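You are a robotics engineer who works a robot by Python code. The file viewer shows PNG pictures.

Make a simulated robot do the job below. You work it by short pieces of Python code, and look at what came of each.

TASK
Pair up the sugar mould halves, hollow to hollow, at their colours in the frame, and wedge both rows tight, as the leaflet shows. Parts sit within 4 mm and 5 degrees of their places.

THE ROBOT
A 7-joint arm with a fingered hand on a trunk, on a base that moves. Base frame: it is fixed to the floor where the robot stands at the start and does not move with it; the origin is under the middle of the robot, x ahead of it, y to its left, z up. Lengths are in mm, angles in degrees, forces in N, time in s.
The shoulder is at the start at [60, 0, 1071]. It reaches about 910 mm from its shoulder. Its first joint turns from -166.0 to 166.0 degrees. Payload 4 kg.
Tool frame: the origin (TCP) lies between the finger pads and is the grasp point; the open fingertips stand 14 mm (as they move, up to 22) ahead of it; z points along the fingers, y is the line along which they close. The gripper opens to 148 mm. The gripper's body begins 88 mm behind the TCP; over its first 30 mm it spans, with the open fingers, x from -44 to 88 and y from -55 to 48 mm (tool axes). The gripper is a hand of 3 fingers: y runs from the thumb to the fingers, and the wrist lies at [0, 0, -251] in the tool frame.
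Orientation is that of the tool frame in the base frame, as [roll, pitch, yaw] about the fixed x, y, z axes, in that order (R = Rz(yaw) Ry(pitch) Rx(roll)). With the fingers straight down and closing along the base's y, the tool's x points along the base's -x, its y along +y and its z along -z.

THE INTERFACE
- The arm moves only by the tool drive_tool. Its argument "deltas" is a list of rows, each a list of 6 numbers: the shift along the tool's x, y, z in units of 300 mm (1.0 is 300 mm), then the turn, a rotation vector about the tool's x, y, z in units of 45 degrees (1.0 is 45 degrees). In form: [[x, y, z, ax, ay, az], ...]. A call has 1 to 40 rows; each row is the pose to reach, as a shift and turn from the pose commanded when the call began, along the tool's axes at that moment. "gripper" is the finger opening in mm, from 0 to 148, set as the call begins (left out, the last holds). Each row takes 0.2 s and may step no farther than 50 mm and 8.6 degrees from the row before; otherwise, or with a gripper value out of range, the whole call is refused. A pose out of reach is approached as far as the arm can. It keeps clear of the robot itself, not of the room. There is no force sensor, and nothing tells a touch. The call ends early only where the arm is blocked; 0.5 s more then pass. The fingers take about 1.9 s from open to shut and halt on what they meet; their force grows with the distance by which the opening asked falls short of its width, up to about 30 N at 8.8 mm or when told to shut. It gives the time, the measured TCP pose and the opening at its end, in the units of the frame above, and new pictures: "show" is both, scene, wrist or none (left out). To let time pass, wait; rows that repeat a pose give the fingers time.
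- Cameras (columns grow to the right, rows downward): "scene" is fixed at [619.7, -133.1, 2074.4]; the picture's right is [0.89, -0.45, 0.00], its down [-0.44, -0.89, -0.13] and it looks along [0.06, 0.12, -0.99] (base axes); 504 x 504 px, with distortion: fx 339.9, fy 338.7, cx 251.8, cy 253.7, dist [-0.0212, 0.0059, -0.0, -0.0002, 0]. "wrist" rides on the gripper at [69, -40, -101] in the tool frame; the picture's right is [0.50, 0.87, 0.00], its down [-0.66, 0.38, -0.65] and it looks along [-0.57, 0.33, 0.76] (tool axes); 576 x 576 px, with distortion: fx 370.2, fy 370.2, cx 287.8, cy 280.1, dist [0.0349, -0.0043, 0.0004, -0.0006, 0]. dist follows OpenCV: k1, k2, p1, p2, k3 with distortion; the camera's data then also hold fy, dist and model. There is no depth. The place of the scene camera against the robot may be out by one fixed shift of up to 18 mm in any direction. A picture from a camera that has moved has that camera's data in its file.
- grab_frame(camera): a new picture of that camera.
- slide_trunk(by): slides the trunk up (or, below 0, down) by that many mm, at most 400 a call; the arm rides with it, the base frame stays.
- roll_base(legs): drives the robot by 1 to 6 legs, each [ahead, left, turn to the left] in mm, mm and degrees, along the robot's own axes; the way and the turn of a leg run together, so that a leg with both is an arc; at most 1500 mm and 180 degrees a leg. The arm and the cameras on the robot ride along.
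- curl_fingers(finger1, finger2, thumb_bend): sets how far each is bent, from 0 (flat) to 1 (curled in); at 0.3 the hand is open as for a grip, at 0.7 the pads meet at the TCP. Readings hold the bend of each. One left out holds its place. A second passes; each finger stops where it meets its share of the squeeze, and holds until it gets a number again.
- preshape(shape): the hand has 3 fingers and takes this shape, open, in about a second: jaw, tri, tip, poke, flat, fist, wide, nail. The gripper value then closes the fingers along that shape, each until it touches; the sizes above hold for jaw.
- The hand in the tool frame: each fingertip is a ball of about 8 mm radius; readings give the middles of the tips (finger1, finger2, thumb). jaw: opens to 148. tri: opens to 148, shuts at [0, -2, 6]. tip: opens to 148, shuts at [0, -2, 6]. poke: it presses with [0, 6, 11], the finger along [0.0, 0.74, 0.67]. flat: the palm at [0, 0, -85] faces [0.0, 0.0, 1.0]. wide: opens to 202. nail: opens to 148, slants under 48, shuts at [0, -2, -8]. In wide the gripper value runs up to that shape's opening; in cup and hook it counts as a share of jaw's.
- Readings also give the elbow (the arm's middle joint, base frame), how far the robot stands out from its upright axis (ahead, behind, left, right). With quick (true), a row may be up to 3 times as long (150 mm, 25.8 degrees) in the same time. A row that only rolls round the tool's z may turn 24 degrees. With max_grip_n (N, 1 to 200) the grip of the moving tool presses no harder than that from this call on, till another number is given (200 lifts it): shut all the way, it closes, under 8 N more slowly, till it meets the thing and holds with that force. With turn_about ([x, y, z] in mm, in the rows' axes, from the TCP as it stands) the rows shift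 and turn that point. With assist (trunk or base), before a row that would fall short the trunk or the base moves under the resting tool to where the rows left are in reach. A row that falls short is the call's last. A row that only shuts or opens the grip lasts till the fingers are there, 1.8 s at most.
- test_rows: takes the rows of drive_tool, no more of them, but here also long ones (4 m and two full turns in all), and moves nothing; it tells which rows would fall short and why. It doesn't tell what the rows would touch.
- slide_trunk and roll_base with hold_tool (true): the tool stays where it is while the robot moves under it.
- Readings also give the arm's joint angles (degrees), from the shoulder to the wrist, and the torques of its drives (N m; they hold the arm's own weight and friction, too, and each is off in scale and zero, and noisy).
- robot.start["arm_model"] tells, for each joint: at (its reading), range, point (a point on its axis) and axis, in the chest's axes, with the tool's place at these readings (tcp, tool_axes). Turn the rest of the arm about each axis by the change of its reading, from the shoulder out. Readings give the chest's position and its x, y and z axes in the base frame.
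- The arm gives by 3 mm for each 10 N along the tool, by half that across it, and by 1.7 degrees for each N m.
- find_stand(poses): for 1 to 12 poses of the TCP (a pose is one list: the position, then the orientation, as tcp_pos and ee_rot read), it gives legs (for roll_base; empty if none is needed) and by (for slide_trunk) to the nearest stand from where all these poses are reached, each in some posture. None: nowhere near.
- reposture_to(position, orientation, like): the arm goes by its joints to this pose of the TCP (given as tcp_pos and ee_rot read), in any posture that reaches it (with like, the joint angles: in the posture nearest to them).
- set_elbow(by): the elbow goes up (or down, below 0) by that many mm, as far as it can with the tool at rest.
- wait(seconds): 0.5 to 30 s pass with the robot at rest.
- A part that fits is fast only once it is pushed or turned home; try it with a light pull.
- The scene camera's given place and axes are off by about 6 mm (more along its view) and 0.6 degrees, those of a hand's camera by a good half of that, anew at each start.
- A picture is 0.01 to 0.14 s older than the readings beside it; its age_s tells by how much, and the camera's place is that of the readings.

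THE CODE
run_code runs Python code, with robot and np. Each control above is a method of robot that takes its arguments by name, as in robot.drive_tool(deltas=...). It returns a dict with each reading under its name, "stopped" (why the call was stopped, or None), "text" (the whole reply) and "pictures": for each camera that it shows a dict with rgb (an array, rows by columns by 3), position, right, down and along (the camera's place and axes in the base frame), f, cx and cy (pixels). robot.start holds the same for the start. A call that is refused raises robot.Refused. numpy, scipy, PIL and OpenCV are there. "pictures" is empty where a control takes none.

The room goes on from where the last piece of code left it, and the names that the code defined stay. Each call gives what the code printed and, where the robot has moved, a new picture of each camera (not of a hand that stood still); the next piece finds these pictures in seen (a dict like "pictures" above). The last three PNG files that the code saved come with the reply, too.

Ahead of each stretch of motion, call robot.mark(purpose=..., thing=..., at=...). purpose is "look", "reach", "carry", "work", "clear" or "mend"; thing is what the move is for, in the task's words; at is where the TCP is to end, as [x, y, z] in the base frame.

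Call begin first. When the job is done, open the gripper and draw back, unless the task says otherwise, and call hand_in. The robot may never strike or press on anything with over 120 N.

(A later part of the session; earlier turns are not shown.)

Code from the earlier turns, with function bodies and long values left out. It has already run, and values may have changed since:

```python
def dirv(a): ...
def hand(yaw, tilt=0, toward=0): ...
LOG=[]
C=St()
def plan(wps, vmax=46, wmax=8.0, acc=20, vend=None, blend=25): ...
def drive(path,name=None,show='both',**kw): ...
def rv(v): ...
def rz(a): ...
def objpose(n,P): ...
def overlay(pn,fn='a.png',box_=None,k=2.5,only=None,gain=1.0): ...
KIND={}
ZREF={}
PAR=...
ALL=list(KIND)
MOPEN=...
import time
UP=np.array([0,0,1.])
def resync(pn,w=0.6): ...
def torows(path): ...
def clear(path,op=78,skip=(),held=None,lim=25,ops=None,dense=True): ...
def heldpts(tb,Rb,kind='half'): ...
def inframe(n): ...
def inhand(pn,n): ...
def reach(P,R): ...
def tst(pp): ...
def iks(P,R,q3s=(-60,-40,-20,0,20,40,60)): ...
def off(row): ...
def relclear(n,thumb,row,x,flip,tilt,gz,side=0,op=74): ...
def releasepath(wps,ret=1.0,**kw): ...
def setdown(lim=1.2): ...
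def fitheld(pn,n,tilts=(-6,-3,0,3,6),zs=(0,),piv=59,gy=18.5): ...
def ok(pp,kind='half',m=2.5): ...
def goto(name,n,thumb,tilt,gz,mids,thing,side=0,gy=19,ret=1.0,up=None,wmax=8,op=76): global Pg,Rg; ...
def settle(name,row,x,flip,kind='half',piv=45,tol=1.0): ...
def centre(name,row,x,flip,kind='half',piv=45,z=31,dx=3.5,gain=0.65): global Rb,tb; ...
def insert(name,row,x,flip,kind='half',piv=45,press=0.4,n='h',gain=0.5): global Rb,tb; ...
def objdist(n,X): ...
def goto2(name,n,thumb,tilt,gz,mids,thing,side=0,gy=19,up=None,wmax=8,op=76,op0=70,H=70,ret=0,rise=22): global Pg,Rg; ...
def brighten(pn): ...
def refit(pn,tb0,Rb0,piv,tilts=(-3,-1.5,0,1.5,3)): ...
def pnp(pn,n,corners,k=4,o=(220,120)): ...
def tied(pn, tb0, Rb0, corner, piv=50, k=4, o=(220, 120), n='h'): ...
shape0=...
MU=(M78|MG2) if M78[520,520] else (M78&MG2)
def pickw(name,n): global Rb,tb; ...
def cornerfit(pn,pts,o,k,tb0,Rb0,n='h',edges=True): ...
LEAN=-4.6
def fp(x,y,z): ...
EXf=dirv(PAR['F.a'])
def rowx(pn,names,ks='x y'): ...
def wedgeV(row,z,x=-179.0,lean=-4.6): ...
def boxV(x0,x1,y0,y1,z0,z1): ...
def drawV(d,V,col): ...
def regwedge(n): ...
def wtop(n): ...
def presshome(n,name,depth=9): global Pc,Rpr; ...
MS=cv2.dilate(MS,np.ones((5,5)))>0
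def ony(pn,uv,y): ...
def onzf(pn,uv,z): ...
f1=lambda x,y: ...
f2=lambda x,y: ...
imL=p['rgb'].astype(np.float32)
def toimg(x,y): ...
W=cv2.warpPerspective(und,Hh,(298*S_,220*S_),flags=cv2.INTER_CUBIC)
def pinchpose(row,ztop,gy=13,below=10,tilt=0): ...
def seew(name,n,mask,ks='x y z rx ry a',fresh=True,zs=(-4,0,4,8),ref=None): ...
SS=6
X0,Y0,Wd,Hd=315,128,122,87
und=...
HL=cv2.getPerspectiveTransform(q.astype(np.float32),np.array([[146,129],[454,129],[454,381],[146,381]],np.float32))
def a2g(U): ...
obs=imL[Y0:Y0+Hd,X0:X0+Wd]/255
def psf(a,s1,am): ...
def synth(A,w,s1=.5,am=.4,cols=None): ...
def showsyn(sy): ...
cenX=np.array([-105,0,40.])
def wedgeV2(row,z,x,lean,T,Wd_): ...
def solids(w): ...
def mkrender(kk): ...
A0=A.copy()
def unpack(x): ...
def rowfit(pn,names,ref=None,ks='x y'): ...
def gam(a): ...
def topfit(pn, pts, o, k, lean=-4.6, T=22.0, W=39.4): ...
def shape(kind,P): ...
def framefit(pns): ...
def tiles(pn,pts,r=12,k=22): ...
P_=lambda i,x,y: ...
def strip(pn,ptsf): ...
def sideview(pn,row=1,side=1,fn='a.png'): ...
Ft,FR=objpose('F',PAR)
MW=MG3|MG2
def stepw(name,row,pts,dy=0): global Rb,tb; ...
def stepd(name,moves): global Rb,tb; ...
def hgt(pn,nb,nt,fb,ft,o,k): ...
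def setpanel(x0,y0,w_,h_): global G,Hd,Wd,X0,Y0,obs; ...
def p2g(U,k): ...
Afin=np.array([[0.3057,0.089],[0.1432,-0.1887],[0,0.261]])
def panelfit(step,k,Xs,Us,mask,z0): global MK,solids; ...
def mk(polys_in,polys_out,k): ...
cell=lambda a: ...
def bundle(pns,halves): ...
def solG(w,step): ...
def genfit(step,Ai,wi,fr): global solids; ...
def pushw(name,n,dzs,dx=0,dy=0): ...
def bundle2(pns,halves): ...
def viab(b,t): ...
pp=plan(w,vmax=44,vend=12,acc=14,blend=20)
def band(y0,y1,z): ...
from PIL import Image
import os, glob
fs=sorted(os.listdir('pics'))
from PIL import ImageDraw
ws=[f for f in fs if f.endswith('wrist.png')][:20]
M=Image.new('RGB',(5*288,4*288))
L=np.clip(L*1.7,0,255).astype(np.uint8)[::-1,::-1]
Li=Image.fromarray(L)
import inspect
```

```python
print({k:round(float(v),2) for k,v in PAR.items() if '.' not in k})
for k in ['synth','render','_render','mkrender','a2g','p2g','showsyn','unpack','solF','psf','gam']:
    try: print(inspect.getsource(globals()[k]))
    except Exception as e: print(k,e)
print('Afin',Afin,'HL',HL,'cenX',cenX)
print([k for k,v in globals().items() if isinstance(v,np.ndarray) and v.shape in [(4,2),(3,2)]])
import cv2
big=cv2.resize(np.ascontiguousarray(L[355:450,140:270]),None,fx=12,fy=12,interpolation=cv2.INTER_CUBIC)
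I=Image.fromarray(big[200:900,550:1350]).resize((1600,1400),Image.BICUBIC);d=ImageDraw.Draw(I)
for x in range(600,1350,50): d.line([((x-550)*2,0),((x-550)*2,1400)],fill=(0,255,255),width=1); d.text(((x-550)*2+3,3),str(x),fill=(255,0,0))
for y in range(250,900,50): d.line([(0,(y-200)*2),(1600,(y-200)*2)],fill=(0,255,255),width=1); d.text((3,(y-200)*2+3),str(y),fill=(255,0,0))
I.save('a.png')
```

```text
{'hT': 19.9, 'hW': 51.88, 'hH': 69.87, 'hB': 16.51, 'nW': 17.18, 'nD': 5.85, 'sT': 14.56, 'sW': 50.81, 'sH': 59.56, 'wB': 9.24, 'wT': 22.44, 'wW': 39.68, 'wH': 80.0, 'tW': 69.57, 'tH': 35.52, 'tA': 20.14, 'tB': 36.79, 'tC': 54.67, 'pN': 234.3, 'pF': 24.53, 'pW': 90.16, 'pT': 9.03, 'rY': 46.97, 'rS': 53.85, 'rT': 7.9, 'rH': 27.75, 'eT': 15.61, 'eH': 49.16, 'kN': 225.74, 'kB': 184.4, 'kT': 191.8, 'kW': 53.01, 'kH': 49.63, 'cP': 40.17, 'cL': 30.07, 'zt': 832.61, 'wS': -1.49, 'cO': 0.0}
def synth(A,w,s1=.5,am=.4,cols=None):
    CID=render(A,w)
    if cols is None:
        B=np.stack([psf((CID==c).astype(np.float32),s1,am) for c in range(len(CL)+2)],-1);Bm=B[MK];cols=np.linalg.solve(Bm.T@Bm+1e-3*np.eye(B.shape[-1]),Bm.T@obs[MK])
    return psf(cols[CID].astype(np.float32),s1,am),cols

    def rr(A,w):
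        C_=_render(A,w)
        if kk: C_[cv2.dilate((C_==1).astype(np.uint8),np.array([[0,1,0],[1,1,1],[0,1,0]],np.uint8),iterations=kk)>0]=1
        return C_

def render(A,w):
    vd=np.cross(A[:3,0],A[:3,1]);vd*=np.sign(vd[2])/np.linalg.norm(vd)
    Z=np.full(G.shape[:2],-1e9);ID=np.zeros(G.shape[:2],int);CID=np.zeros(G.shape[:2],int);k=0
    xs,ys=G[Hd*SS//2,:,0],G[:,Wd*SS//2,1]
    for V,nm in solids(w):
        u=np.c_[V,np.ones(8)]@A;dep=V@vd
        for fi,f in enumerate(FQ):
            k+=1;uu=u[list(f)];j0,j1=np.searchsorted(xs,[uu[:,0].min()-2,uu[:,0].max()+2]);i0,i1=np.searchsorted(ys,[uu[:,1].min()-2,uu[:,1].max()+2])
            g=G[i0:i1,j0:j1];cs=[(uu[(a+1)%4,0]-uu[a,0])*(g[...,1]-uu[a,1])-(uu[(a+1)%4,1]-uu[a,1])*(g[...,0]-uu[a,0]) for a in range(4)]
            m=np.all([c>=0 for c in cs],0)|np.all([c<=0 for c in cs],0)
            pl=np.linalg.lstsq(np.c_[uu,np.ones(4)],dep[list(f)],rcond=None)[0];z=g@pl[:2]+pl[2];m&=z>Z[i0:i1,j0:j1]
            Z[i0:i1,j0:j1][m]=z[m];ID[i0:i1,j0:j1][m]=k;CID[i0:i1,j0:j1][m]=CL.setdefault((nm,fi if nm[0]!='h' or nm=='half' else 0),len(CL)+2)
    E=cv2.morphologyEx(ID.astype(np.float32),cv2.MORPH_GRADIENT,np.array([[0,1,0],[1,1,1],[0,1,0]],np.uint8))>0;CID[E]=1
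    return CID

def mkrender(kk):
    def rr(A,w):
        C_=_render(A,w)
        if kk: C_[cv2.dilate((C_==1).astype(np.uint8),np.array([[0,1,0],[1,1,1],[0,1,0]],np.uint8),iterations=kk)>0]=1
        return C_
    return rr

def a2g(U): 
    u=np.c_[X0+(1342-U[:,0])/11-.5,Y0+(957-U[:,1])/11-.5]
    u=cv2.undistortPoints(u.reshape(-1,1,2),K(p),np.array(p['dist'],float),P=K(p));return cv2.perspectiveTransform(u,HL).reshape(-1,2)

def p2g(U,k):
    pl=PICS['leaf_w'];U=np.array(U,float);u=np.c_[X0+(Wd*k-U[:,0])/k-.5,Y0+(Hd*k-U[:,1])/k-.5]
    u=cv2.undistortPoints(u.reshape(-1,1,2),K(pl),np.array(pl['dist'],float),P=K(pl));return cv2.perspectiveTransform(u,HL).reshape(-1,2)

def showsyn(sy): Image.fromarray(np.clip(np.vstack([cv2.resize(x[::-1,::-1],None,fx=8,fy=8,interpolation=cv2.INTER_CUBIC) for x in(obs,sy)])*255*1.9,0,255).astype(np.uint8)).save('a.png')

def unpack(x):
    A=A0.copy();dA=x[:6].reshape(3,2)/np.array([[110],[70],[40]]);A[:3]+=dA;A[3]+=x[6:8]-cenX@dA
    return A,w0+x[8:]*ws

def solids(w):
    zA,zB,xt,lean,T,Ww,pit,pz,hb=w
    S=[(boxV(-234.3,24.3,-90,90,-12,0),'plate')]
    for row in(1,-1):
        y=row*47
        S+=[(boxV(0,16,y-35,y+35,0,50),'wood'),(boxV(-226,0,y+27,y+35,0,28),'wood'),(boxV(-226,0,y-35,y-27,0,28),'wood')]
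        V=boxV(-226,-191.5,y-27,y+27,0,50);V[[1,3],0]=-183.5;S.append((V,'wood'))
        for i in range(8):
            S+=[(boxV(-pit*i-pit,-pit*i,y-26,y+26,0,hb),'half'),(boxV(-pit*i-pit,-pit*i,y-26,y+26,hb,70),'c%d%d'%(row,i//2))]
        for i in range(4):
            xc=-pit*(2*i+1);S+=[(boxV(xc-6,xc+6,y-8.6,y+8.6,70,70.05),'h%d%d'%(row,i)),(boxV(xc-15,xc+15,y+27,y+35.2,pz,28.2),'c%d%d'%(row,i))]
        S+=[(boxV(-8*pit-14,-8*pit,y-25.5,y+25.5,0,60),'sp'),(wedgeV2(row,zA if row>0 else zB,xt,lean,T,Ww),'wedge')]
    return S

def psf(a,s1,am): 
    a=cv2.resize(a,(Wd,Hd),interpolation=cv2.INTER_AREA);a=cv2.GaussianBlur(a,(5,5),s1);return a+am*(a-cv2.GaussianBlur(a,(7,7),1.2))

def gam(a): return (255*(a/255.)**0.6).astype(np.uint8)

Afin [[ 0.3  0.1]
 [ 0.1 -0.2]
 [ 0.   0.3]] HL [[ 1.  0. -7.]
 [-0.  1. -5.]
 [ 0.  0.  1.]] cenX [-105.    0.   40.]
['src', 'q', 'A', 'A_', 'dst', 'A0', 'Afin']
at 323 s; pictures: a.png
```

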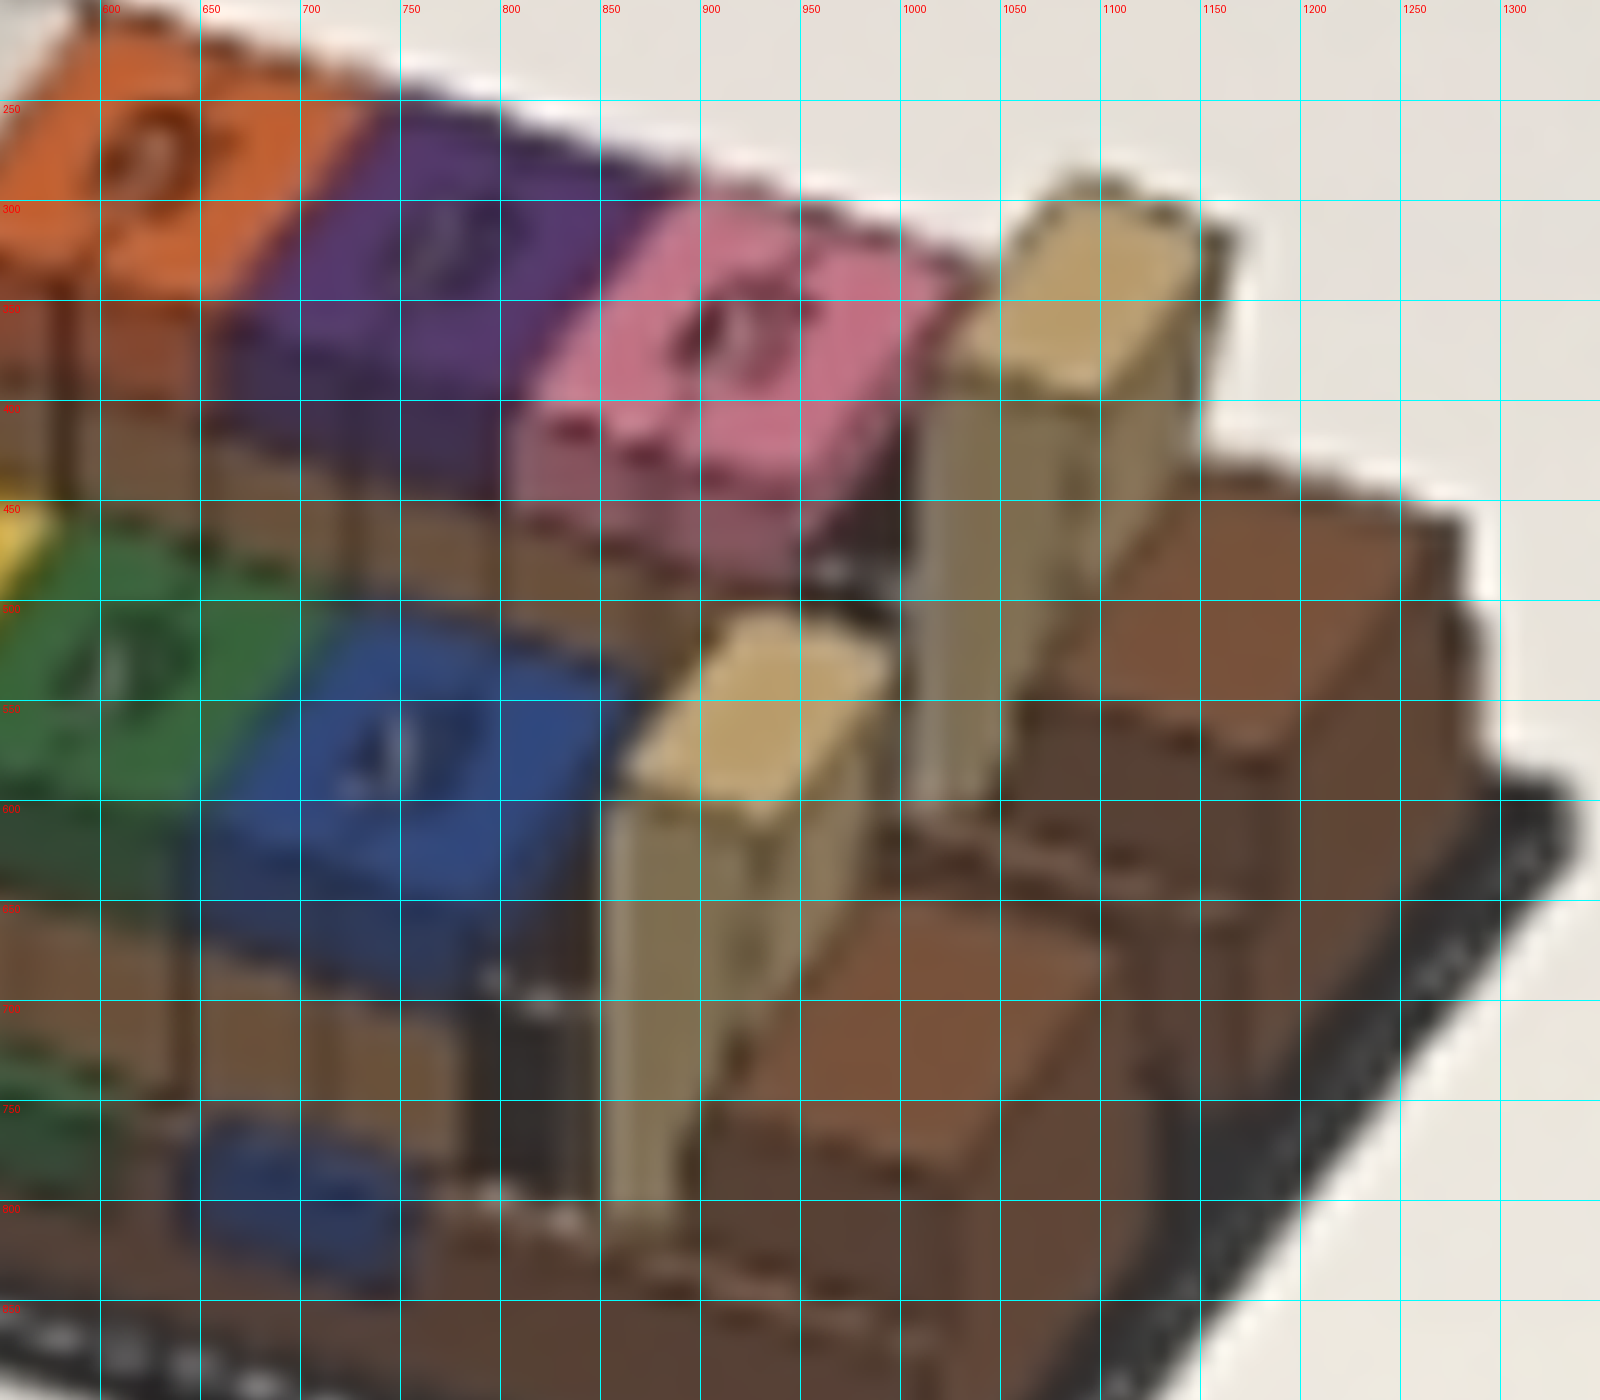

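```python
np.set_printoptions(precision=3,suppress=True)
print(A0,Afin,SS)
setpanel(312,128,122,87)
MK=np.zeros((Hd,Wd),bool);MK[3:-3,3:-3]=True
def genfit2(Ai,wi,fr,its=7):
    global solids
    solids=lambda w:solG(w,11);wsc=np.array([3.5,3.5,3,3,.6,3,3,3,3])
    def unp(x):
        A=Ai.copy();dA=x[:6].reshape(3,2)/np.array([[110],[70],[40]]);A[:3]+=dA;A[3]+=x[6:8]-cenX@dA
        return A,np.array(wi)+x[8:]*wsc
    x=np.zeros(17);fi=list(range(8))+[8+i for i in fr]
    for it in range(its):
        sy,cols=synth(*unp(x));r0=(sy-obs)[MK].ravel();wt=1/np.sqrt(1+(r0/0.03)**2);J=[]
        for i in fi:
            d=np.zeros(17);d[i]=0.2;J.append(((synth(*unp(x+d),cols=cols)[0]-synth(*unp(x-d),cols=cols)[0])[MK].ravel())/0.4)
        x[fi]+=1.4*np.linalg.lstsq(np.array(J).T*wt[:,None],-r0*wt,rcond=None)[0]
    sy,cols=synth(*unp(x));print(unp(x)[1],np.abs((sy-obs)[MK]).mean());return unp(x),sy
(Aq,wq),sy1=genfit2(A0,[89,89,-186.3,0,20,14,191.5,226,234.3],[0,1,2])
(Aq2,wq2),sy2=genfit2(Aq,[86,86,-185.7,0,20,14,191.5,226,234.3],[],4)
print(Aq)
Image.fromarray(np.clip(np.vstack([cv2.resize(x[::-1,::-1],None,fx=7,fy=7,interpolation=cv2.INTER_CUBIC) for x in(obs,sy1,sy2)])*255*1.9,0,255).astype(np.uint8)).save('a.png')
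```

```text
[[  0.306   0.089]
 [  0.143  -0.189]
 [  0.      0.261]
 [409.626 173.913]] [[ 0.306  0.089]
 [ 0.143 -0.189]
 [ 0.     0.261]] 6
[  92.459   92.836 -186.509    0.      20.      14.     191.5    226.     234.3  ] 0.011802603
[  86.    86.  -185.7    0.    20.    14.   191.5  226.   234.3] 0.0127936965
[[  0.306   0.089]
 [  0.143  -0.189]
 [ -0.001   0.261]
 [409.662 173.924]]
at 323 s; pictures: a.png
```

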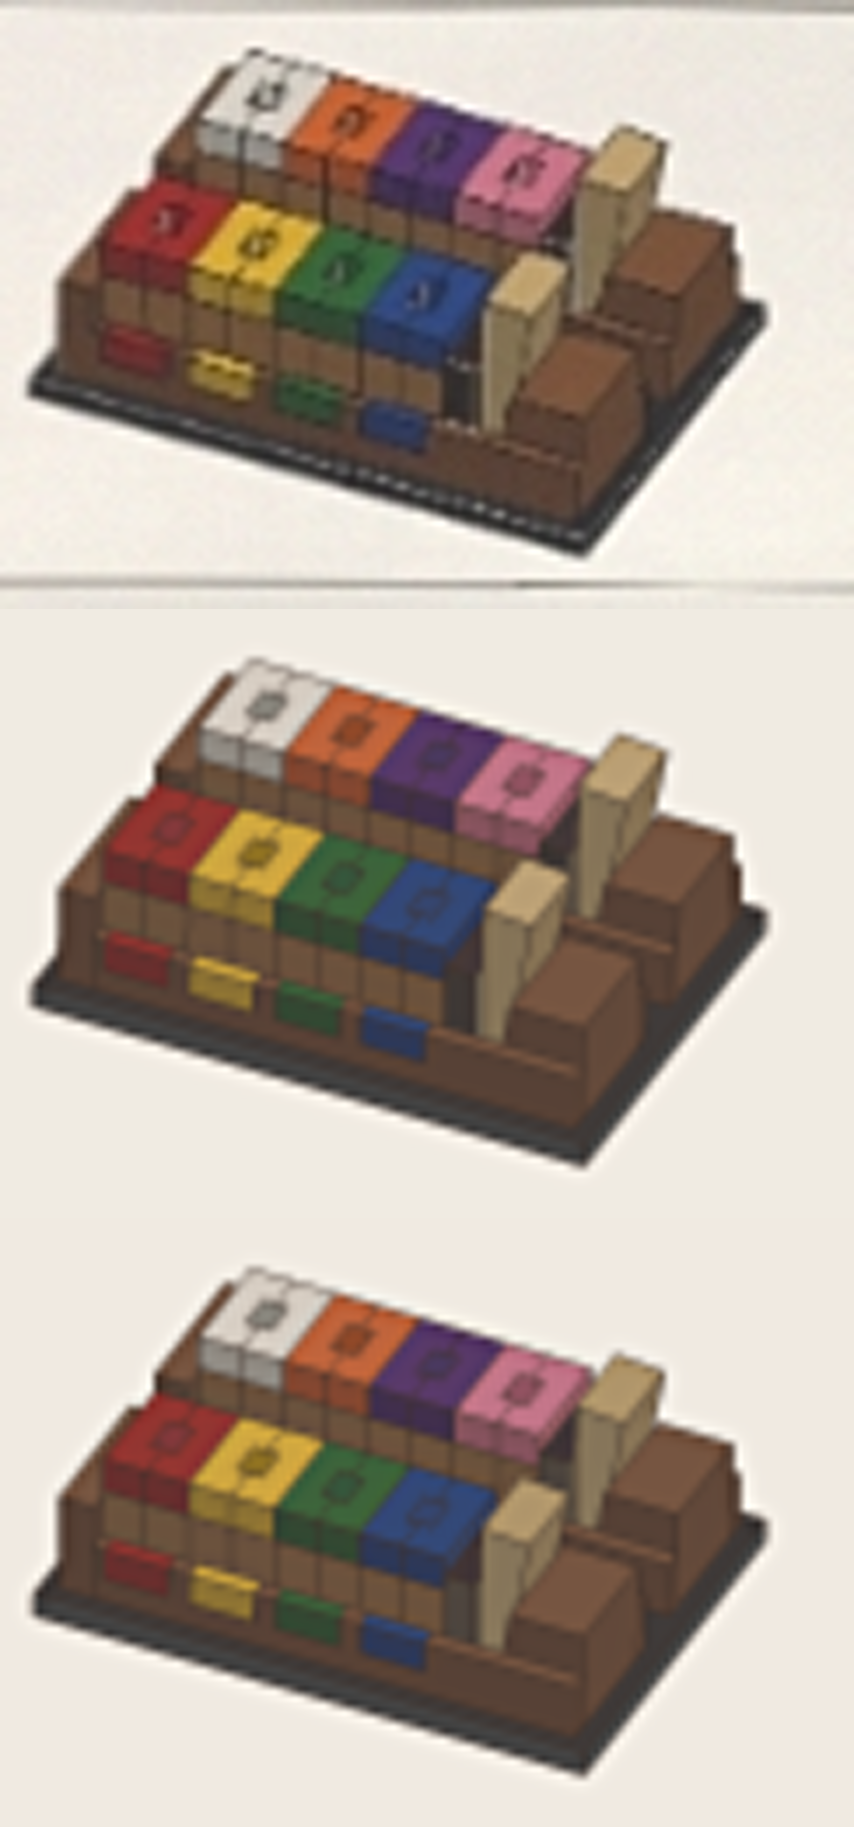

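```python
print({k:round(float(v),2) for k,v in PAR.items() if k.startswith('F.') or k.startswith('T.')},Ft,C.P,C.R)
print(ALL)
for n in ALL: print(n,inframe(n))
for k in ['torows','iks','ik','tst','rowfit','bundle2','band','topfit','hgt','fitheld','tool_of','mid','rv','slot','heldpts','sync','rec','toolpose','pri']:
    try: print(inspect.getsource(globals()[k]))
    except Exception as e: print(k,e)
print({k:v for k,v in LOG[-1].items() if k not in('pictures','text')})
```

```text
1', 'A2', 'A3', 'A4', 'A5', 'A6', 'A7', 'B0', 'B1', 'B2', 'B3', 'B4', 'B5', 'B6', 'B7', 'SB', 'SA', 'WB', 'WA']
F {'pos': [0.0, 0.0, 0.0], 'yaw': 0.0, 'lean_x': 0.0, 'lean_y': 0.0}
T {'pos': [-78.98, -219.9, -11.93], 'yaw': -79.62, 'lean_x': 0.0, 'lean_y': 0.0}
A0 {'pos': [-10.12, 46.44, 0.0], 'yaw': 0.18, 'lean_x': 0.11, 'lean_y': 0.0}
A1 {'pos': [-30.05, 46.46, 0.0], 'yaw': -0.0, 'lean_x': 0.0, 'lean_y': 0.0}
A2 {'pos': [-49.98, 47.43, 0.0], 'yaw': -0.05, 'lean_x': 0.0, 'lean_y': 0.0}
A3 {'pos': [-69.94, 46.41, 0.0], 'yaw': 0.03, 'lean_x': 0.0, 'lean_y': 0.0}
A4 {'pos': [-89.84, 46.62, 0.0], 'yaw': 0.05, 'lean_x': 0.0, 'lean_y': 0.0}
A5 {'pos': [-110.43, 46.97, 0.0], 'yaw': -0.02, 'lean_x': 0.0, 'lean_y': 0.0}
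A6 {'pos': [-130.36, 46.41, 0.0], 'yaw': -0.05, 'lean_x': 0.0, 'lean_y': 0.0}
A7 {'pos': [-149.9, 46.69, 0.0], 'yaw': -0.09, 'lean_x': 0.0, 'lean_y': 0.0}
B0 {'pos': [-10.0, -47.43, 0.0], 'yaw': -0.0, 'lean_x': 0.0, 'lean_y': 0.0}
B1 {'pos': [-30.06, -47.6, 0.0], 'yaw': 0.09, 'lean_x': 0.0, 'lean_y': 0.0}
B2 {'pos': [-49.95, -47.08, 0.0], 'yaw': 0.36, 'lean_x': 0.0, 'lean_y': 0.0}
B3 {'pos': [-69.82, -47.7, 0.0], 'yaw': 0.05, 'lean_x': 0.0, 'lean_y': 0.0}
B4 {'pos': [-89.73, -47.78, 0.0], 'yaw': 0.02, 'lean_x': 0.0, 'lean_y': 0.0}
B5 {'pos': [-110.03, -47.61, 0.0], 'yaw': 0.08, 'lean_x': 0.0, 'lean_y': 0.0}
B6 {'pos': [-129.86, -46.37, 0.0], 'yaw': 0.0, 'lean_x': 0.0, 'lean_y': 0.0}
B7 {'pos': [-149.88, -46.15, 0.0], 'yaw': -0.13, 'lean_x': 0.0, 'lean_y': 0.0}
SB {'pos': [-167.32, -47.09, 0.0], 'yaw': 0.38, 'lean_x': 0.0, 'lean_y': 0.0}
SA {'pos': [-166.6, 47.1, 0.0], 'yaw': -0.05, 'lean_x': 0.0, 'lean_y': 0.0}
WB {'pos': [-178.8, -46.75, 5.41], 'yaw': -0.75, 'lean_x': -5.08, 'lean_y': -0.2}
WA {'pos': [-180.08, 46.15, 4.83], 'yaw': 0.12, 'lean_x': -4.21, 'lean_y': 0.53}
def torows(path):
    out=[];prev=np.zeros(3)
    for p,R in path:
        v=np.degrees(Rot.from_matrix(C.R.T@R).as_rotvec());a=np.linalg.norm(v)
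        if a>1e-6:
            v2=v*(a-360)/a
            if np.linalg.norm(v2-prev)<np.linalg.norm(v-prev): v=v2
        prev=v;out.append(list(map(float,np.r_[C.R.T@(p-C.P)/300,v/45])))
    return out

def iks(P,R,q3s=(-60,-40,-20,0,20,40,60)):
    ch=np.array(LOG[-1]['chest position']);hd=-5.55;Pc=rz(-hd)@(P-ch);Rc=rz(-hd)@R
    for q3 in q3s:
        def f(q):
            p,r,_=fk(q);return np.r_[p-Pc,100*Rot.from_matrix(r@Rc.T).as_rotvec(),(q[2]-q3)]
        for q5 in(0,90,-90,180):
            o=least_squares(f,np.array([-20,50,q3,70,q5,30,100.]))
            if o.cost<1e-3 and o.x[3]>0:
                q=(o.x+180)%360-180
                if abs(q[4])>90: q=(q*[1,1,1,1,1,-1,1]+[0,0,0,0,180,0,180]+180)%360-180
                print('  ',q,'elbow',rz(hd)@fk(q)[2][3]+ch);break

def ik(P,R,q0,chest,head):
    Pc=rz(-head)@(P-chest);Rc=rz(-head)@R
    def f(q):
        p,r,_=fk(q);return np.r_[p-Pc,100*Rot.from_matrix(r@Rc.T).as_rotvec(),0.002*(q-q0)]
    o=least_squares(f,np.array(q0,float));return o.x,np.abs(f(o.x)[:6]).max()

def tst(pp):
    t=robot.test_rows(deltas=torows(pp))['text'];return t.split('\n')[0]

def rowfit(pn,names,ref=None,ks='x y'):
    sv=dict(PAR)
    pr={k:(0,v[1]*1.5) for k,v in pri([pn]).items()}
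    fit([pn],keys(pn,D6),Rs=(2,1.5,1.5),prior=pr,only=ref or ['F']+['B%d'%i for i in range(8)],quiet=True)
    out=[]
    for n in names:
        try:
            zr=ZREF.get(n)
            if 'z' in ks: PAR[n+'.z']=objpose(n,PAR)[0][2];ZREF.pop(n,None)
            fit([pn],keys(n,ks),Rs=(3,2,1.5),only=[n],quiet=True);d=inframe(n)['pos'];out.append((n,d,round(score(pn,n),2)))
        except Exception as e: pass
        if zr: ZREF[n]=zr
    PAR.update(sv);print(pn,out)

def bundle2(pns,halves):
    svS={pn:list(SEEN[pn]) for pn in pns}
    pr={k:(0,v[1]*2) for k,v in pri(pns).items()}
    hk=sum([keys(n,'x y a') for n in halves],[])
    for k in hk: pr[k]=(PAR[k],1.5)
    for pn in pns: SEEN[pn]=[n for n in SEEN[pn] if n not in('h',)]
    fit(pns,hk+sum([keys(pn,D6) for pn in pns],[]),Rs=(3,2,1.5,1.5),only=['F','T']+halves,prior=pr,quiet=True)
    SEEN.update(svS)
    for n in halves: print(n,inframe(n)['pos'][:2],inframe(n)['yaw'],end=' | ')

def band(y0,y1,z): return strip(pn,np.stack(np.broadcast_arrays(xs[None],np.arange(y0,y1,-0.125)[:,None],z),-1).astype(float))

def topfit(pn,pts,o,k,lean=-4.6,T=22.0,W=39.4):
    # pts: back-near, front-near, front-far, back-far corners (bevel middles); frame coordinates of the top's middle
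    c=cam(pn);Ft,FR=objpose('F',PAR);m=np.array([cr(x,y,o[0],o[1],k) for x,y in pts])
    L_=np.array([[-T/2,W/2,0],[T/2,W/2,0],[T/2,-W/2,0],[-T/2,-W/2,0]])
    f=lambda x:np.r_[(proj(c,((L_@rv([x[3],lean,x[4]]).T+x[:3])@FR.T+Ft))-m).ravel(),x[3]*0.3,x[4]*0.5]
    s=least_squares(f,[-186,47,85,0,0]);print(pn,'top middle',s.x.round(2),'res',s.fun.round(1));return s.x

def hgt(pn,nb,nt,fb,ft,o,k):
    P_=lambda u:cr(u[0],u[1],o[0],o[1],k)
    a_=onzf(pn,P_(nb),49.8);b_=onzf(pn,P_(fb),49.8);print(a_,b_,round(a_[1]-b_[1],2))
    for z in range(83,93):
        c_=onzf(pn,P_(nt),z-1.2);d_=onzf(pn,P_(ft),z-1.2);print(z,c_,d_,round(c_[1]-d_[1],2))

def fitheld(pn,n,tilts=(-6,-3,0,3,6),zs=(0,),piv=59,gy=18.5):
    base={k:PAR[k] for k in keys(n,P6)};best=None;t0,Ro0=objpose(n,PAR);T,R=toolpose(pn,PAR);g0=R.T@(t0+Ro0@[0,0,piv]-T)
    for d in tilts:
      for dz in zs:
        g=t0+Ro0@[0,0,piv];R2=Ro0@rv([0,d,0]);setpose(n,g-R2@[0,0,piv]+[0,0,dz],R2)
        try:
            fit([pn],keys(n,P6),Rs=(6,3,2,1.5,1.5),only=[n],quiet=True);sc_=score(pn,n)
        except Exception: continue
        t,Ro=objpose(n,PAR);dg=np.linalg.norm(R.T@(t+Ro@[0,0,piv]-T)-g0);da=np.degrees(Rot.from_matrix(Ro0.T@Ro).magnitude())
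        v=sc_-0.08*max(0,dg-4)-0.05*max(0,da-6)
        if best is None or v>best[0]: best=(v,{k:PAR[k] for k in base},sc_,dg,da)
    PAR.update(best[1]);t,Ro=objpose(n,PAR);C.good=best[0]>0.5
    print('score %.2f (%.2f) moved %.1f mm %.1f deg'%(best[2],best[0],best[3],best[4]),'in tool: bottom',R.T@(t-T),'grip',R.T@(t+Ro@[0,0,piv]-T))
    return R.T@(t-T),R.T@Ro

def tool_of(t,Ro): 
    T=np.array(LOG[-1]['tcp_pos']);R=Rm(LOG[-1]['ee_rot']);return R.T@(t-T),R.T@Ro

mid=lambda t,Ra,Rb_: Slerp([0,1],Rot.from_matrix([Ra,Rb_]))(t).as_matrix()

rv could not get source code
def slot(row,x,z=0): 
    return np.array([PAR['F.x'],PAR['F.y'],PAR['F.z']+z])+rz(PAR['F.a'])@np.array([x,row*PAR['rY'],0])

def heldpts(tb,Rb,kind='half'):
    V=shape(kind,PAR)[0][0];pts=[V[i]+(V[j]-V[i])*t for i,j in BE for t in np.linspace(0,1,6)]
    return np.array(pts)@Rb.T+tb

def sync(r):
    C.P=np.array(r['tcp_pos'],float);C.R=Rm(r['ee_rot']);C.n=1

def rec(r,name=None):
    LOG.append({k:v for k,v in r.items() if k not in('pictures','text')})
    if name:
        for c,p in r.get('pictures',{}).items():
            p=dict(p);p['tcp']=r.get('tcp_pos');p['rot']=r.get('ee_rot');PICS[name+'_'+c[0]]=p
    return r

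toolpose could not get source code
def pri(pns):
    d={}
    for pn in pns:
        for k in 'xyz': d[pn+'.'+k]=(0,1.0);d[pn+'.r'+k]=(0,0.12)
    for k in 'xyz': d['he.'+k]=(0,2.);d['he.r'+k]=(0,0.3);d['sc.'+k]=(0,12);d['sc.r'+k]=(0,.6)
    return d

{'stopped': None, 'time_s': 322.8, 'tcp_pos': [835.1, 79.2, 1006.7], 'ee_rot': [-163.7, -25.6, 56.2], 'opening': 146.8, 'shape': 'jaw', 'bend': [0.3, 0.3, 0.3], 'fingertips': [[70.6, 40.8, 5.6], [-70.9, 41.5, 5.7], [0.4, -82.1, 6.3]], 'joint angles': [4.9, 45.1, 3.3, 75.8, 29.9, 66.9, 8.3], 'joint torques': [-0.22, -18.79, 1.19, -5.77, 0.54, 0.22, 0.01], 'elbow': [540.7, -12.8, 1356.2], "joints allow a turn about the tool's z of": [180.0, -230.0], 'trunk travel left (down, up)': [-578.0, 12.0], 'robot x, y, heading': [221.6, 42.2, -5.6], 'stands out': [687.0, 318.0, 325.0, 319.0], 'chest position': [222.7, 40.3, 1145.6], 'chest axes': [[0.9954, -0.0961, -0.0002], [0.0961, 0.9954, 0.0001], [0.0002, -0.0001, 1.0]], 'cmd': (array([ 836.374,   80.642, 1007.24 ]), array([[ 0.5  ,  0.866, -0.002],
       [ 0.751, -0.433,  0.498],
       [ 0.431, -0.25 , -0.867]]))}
at 323 s; pictures: none, as the robot has not moved
```

```python
np.set_printoptions(precision=2,suppress=True)
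print({k:round(float(v),2) for k,v in PAR.items() if k.startswith('F.')},Ft)
def wedge_in_tool(row,ztop,P,R):
    Ro=rz(PAR['F.a'])@rv([0,LEAN,0])@rz(180);top=fp(-174.2-11.2,row*PAR['rY'],ztop);t=top-Ro@[0,0,80]
    return R.T@(t-P),R.T@Ro
def farpose(row,xface,tb,Rb,zb=53.5,lead=2.0,sgn=1):
    # wedge turned by 90 deg, its narrow side's lower edge at frame x = xface
    Ro=rz(PAR['F.a'])@rv([0,lead,0])@rz(90*sgn)@rv([0,LEAN,0])@rz(180);R=Ro@Rb.T
    t=fp(xface+19.85,row*PAR['rY'],zb+0.7)
    return t-R@tb,R
for row in (1,-1):
    Pg,Rg=pinchpose(row,85)
    tb_,Rb_=wedge_in_tool(row,85,Pg,Rg)
    print('row',row,Pg,tb_,reach(Pg,Rg))
    for sgn in (1,-1):
        for lead in (2,0):
            Pf,Rf=farpose(row,3,tb_,Rb_,lead=lead,sgn=sgn)
            print(sgn,lead,Pf,Rf[:,0],Rf[:,2],'reach',reach(Pf,Rf),reach(Pf+25*UP,Rf),clear([(Pf,Rf)],48,skip=('WA','WB'),held=heldpts(tb_,Rb_,'wedge'),dense=False,lim=40))
    Pf,Rf=farpose(row,3,tb_,Rb_)
    print(robot.test_rows(deltas=torows([(Pg+40*UP,Rg),(Pg,Rg),(Pg+80*UP,Rg),(Pf+25*UP,Rf),(Pf,Rf)]))['text'][:600])
```

```text
{'F.x': 923.11, 'F.y': 75.33, 'F.a': -15.58, 'F.z': 844.54} [923.11  75.33 844.54]
row 1 [745.41 173.63 925.54] [ 0.   18.59 75.74] 485
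1 2 [955.29  95.83 974.44] [-0.96  0.27  0.03] [-0.03  0.01 -1.  ] reach 689 692 {'wall': (-14.8, 'f2', 0), 'F': (5.1, 'held', 0), 'A0': (3.1, 'held', 0), 'A1': (23.1, 'held', 0)}
1 0 [952.75  96.54 974.49] [-0.96  0.27  0.  ] [ 0.  0. -1.] reach 678 682 {'wall': (-10.4, 'f2', 0), 'F': (4.7, 'held', 0), 'A0': (3.0, 'held', 0), 'A1': (23.1, 'held', 0)}
-1 2 [965.27 131.64 974.44] [ 0.96 -0.27 -0.03] [-0.03  0.01 -1.  ] reach 703 706 {'wall': (-44.9, 'cam', 0), 'F': (5.1, 'held', 0), 'A0': (3.1, 'held', 0), 'A1': (23.1, 'held', 0)}
-1 0 [962.73 132.35 974.49] [ 0.96 -0.27  0.  ] [-0. -0. -1.] reach 692 696 {'wall': (-38.8, 'cam', 0), 'F': (4.7, 'held', 0), 'A0': (3.1, 'held', 0), 'A1': (23.1, 'held', 0)}
would fall short: row 4, 5 (row 4: the arm is stretched; short by 32.0 mm and 12.0 degrees; no clear posture reaches the last pose from here; it does with the base 100.0 mm ahead and 0.0 to the left; it does with the tool turned by [15.0, -26.0, -1.0] degrees about the base axes; with assist the robot looks for a place from which the rows are in reach)
fingertips at the last pose, as now bent (base frame): [[898.0, 154.0, 971.0], [1035.0, 115.0, 965.0], [933.0, 16.0, 968.0]]
row -1 [720.18  83.13 925.54] [ 0.   18.59 75.74] 442
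1 2 [930.07   5.34 974.44] [-0.96  0.27  0.03] [-0.03  0.01 -1.  ] reach 662 665 {'wall': (2.1, 'f2', 0), 'F': (5.1, 'held', 0), 'B0': (3.1, 'held', 0), 'B1': (23.1, 'held', 0)}
1 0 [927.52   6.05 974.49] [-0.96  0.27  0.  ] [ 0.  0. -1.] reach 651 655 {'wall': (6.4, 'f2', 0), 'F': (4.7, 'held', 0), 'B0': (3.1, 'held', 0), 'B1': (23.1, 'held', 0)}
-1 2 [940.05  41.14 974.44] [ 0.96 -0.27 -0.03] [-0.03  0.01 -1.  ] reach 671 675 {'wall': (-28.1, 'cam', 0), 'F': (5.1, 'held', 0), 'B0': (3.1, 'held', 0), 'B1': (23.1, 'held', 0)}
-1 0 [937.5   41.85 974.49] [ 0.96 -0.27  0.  ] [-0. -0. -1.] reach 660 664 {'wall': (-22.0, 'cam', 0), 'F': (4.7, 'held', 0), 'B0': (3.1, 'held', 0), 'B1': (23.1, 'held', 0)}
every row is in reach
fingertips at the last pose, as now bent (base frame): [[872.0, 63.0, 971.0], [1009.0, 25.0, 965.0], [907.0, -74.0, 968.0]]
at 323 s; pictures: scene, wrist
```

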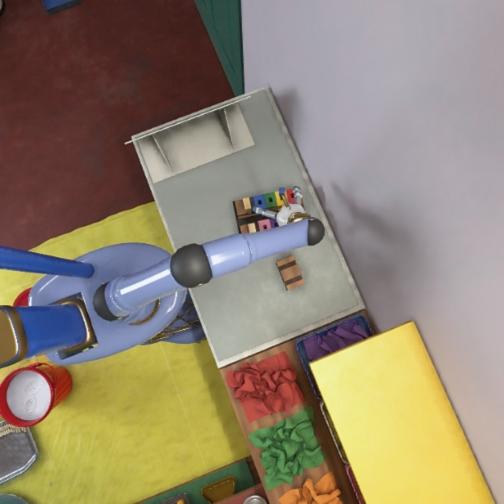

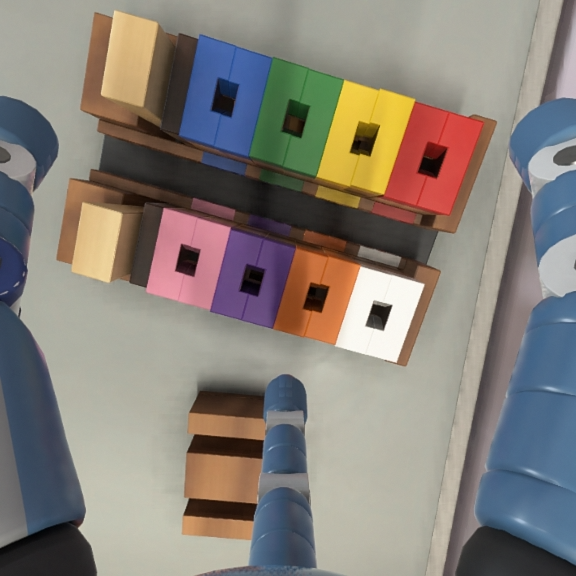

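```python
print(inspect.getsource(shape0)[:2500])
Tt,TR=objpose('T',PAR);print(Tt,TR,PAR['T.a'])
def hookpose(row,xface,z=60.5,op=92,yaw=30):
    r=op/2+8;R=hand(PAR['F.a']+yaw);a=yaw
    return fp(xface+8,row*PAR['rY'],z)-R@np.r_[r*dirv(a)[:2],6],R
for row in(1,-1):
    for yaw in(30,150):
        for op in(84,92):
            Ph,Rh=hookpose(row,4,op=op,yaw=yaw);print(row,yaw,op,Ph,reach(Ph,Rh),clear([(Ph,Rh)],op,dense=False,lim=14))
Pg,Rg=pinchpose(-1,85.1)
pp=plan([(Pg+42*UP,Rg),(Pg,Rg)],acc=18,vend=9,vmax=40,blend=18)
print(len(pp),clear(pp,66,lim=15),clear(pp[:4],148,lim=25),tst(pp))
Image.fromarray(np.hstack([(np.asarray(m)>0).astype(np.uint8)*255 for m in(MW,MU,MS,MOPEN)])).save('a.png')
```

```text
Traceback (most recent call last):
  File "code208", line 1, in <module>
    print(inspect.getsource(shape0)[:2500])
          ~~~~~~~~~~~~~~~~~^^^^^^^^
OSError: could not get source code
at 323 s; pictures: none, as the robot has not moved
```

```python
for V in shape('stand' if KIND['T']=='stand' else KIND['T'],PAR)[0]: print(V.min(0),V.max(0))
print(shape('wedge',PAR)[0][0])
Tt,TR=objpose('T',PAR);print(Tt,TR,PAR['T.a'])
def hookpose(row,xface,z=60.5,op=92,yaw=30):
    r=op/2+8;R=hand(PAR['F.a']+yaw);a=yaw
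    return fp(xface+8,row*PAR['rY'],z)-R@np.r_[r*dirv(a)[:2],6],R
for row in(1,-1):
    for yaw in(30,150):
        for op in(84,92):
            Ph,Rh=hookpose(row,4,op=op,yaw=yaw);print(row,yaw,op,Ph,reach(Ph,Rh),clear([(Ph,Rh)],op,dense=False,lim=14))
Pg,Rg=pinchpose(-1,85.1)
pp=plan([(Pg+42*UP,Rg),(Pg,Rg)],acc=18,vend=9,vmax=40,blend=18)
print(len(pp),clear(pp,66,lim=15),clear(pp[:4],148,lim=25),tst(pp))
Image.fromarray(np.hstack([(np.asarray(m)>0).astype(np.uint8)*255 for m in(MW,MU,MS,MOPEN)])).save('a.png')
```

```text
[-54.67 -34.78   0.  ] [-36.79  34.78  35.52]
[-20.14 -34.78   0.  ] [20.14 34.78 35.52]
[ 36.79 -34.78   0.  ] [54.67 34.78 35.52]
[-54.67 -34.78   0.  ] [54.67 34.78  5.  ]
[[ -4.62 -19.84   0.  ]
 [  4.62 -19.84   0.  ]
 [ -4.62  19.84   0.  ]
 [  4.62  19.84   0.  ]
 [-11.22 -19.84  80.  ]
 [ 11.22 -19.84  80.  ]
 [-11.22  19.84  80.  ]
 [ 11.22  19.84  80.  ]]
[ 787.99 -115.29  832.61] [[ 0.09 -1.    0.  ]
 [ 1.    0.09  0.  ]
 [ 0.    0.    1.  ]] 84.80425848433184
1 30 84 [899.12 130.79 911.04] 624 {'F': (2.3, 'f1', 0), 'A0': (3.1, 'f1', 0), 'A2': (8.2, 'th', 0), 'A3': (7.8, 'f2', 0), 'B2': (10.0, 'f2', 0), 'B3': (9.6, 'f2', 0), 'B4': (12.7, 'f2', 0)}
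1 30 92 [895.27 131.86 911.04] 621 {'F': (2.3, 'f1', 0), 'A0': (3.1, 'f1', 0), 'A2': (13.3, 'th', 0), 'A3': (11.3, 'f2', 0), 'B2': (10.2, 'f2', 0), 'B3': (7.3, 'f2', 0), 'B4': (9.0, 'f2', 0)}
1 150 84 [899.12 130.79 911.04] 624 {'F': (2.3, 'f2', 0), 'A0': (3.1, 'f2', 0), 'A2': (8.2, 'f1', 0), 'A3': (7.8, 'th', 0), 'B2': (10.0, 'th', 0), 'B3': (9.6, 'th', 0), 'B4': (12.7, 'th', 0)}
1 150 92 [895.27 131.86 911.04] 621 {'F': (2.3, 'f2', 0), 'A0': (3.1, 'f2', 0), 'A2': (13.3, 'f1', 0), 'A3': (11.3, 'th', 0), 'B2': (10.2, 'th', 0), 'B3': (7.3, 'th', 0), 'B4': (9.0, 'th', 0)}
-1 30 84 [873.89  40.29 911.04] 592 {'F': (2.3, 'f1', 0), 'A2': (10.3, 'th', 0), 'A3': (8.4, 'th', 0), 'A4': (12.0, 'th', 0), 'B0': (3.1, 'f1', 0), 'B2': (8.5, 'f2', 0), 'B3': (7.6, 'f2', 0)}
-1 30 92 [870.04  41.36 911.04] 588 {'F': (2.3, 'f1', 0), 'A2': (10.5, 'th', 0), 'A3': (6.0, 'th', 0), 'A4': (8.1, 'th', 0), 'B0': (3.1, 'f1', 0), 'B2': (13.6, 'f2', 0), 'B3': (11.1, 'f2', 0), 'B4': (13.7, 'f2', 0)}
-1 150 84 [873.89  40.29 911.04] 592 {'F': (2.3, 'f2', 0), 'A2': (10.3, 'f1', 0), 'A3': (8.4, 'f1', 0), 'A4': (12.0, 'f1', 0), 'B0': (3.1, 'f2', 0), 'B2': (8.5, 'th', 0), 'B3': (7.6, 'th', 0)}
-1 150 92 [870.04  41.36 911.04] 588 {'F': (2.3, 'f2', 0), 'A2': (10.5, 'f1', 0), 'A3': (6.0, 'f1', 0), 'A4': (8.1, 'f1', 0), 'B0': (3.1, 'f2', 0), 'B2': (13.6, 'th', 0), 'B3': (11.1, 'th', 0), 'B4': (13.7, 'th', 0)}
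8 {'B7': (11.1, 'f1', 7), 'SB': (9.6, 'f2', 7), 'WB': (6.5, 'f2', 6)} {} every row is in reach
at 323 s; pictures: scene, wrist
```

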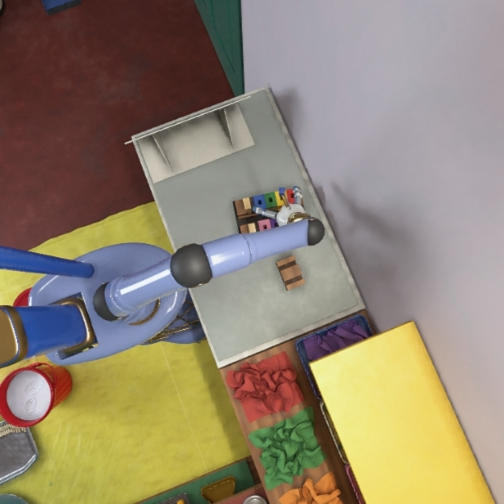

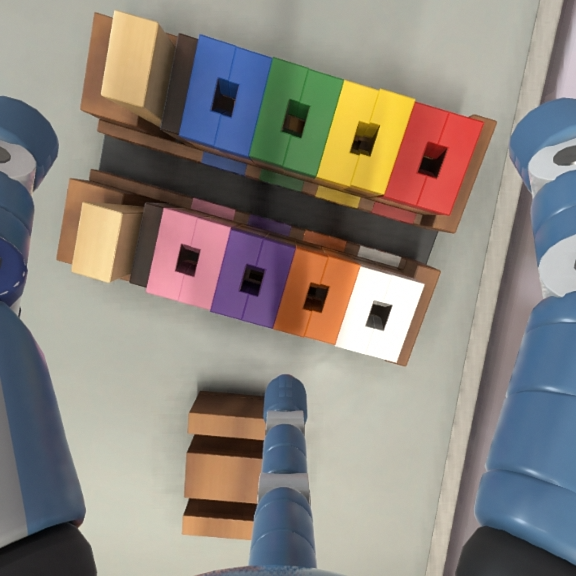

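```python
robot.mark(purpose='mend',thing='wedge (too deep in the white row)',at=Pg.round().tolist())
r=drive(pp,'m1',gripper=66,max_grip_n=200);print(r['fingertips'])
time.sleep(0.3)
seew('m1','WB',MU,zs=(0,));resync('m1_w',1.0)
t_,R_=inhand('m1_w','WB');print('grip',t_+R_@[0,0,70])
overlay('m1_w',k=3,box_=(120,40,540,440))
```

```text
t 324.8 tcp [717.9, 83.7, 927.2] err [-2.28  0.57  1.56] [-0.07, 0.12, -0.62] open 63.3 q [-16.8, 32.6, -6.0, 109.6, 5.1, 38.1, 18.3] chest [222.4, 40.5, 1145.6]
[[33.3, 19.3, 5.5], [-33.5, 18.7, 6.4], [0.3, -40.3, 5.6]]
WB 0.69 {'pos': [-178.49, -47.21, 5.23], 'yaw': -0.37, 'lean_x': -5.41, 'lean_y': 0.03} top 84.88 seen tcp [717.48  84.07 926.21] cmd [720.18  83.13 925.64]
cmd error [-2.7   0.94  0.57] [-0.15, -0.1, -0.49]
grip [-0.22 15.31  6.79]
at 325 s; pictures: scene, wrist, a.png
```

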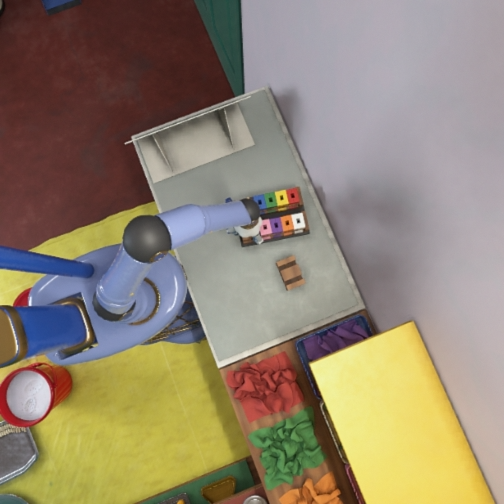

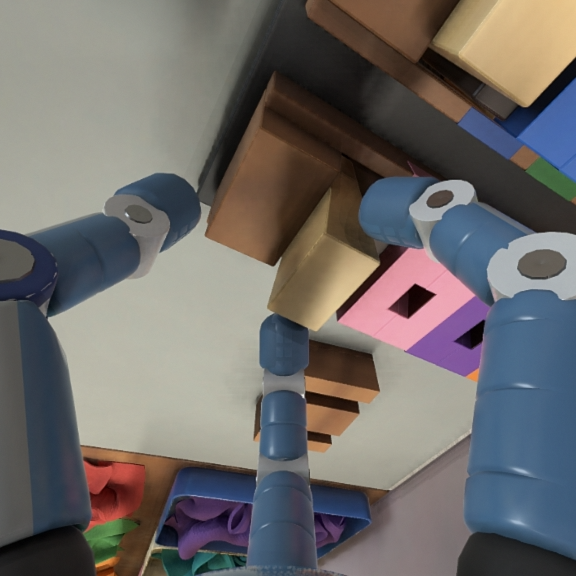

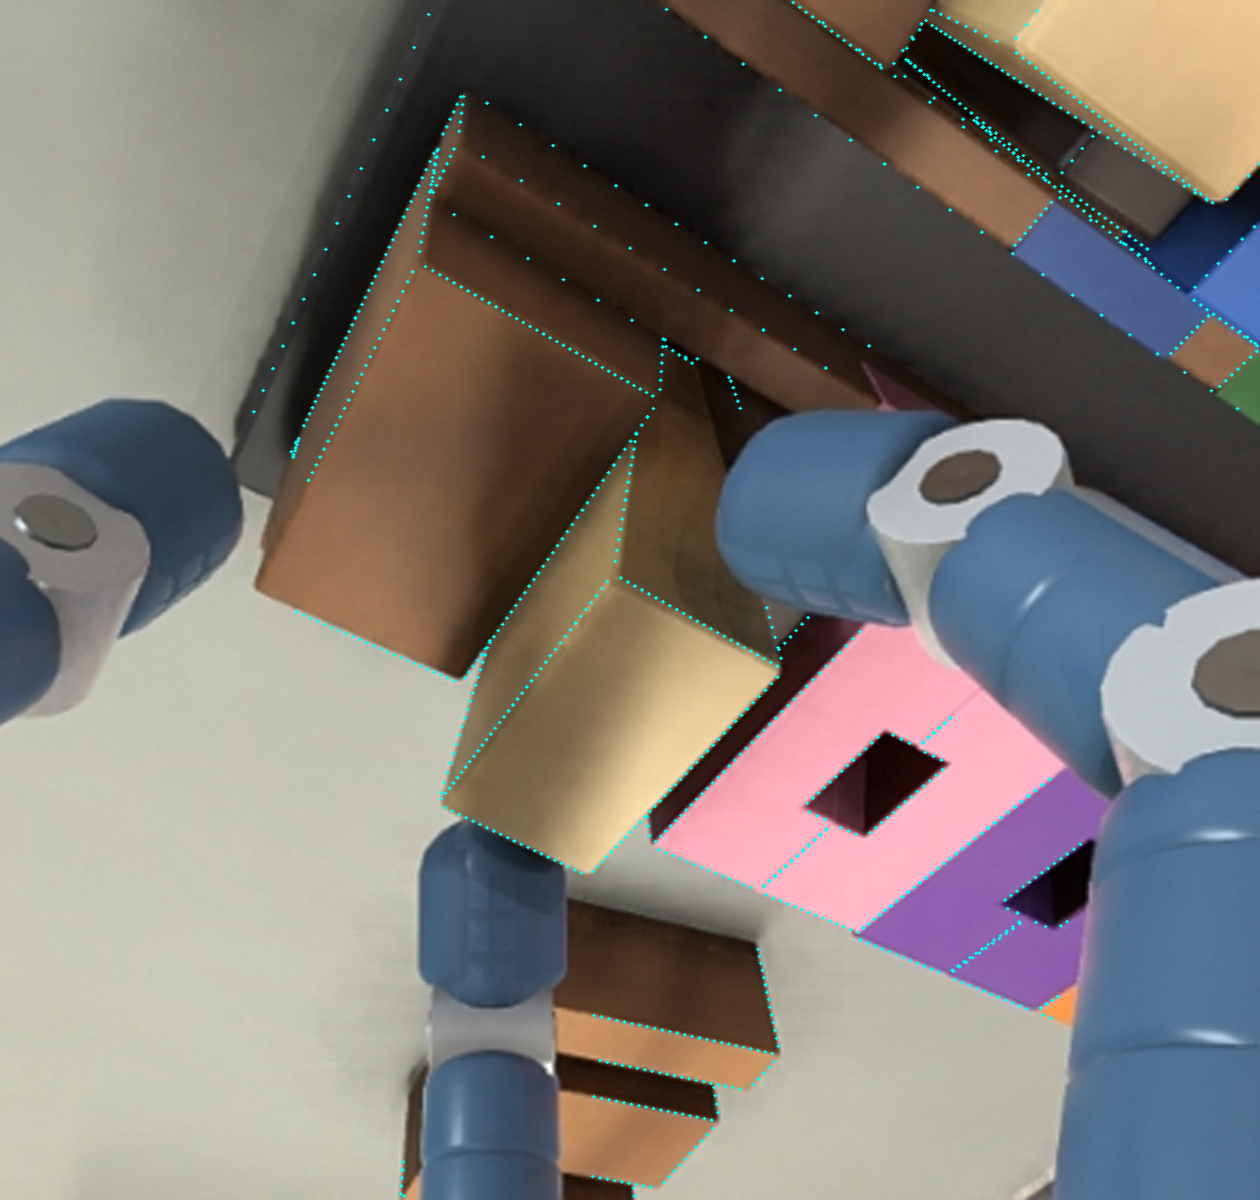

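```python
r=drive([(C.P+1.3*EXf-0.3*UP,C.R)],gripper=40,max_grip_n=14);print(r['fingertips']);time.sleep(0.5)
seew('m2','WB',MW,zs=(0,));resync('m2_w',1.0)
tb,Rb=inhand('m2_w','WB');print('grip',tb+Rb@[0,0,70])
for n,kd in KIND.items():
    if kd=='wedge':
        t,Ro=objpose(n,PAR);print(n,TR.T@(t-Tt),TR.T@Ro[:,2],ZREF.get(n))
overlay('m2_w',k=3,box_=(120,40,540,440))
```

```text
t 325.5 tcp [719.5, 84.7, 926.8] err [0.77 0.98 0.89] [0.08, 0.23, -0.13] open 46.6 q [-16.8, 32.8, -6.0, 109.3, 5.1, 38.2, 18.3] chest [222.6, 40.4, 1145.6]
[[26.3, 14.8, 5.2], [-26.4, 15.0, 4.8], [0.0, -28.4, 5.1]]
WB 0.64 {'pos': [-178.48, -47.34, 5.06], 'yaw': -0.69, 'lean_x': -5.31, 'lean_y': 0.08} top 84.71 seen tcp [719.74  84.05 925.59] cmd [718.73  83.72 925.91]
cmd error [ 1.01  0.33 -0.32] [0.02, -0.09, -0.04]
grip [-0.9  13.27  6.34]
k1 [-29.31   0.41   5.66] [ 0.01 -0.    1.  ] None
k2 [28.34  0.28  5.44] [ 0.01 -0.    1.  ] None
h [279.51  50.45  20.27] [0.02 0.09 1.  ] None
WA [279.91  51.52  16.77] [0.02 0.07 1.  ] None
WB [187.66  66.78  16.99] [0.02 0.09 1.  ] None
at 326 s; pictures: scene, wrist, a.png
```

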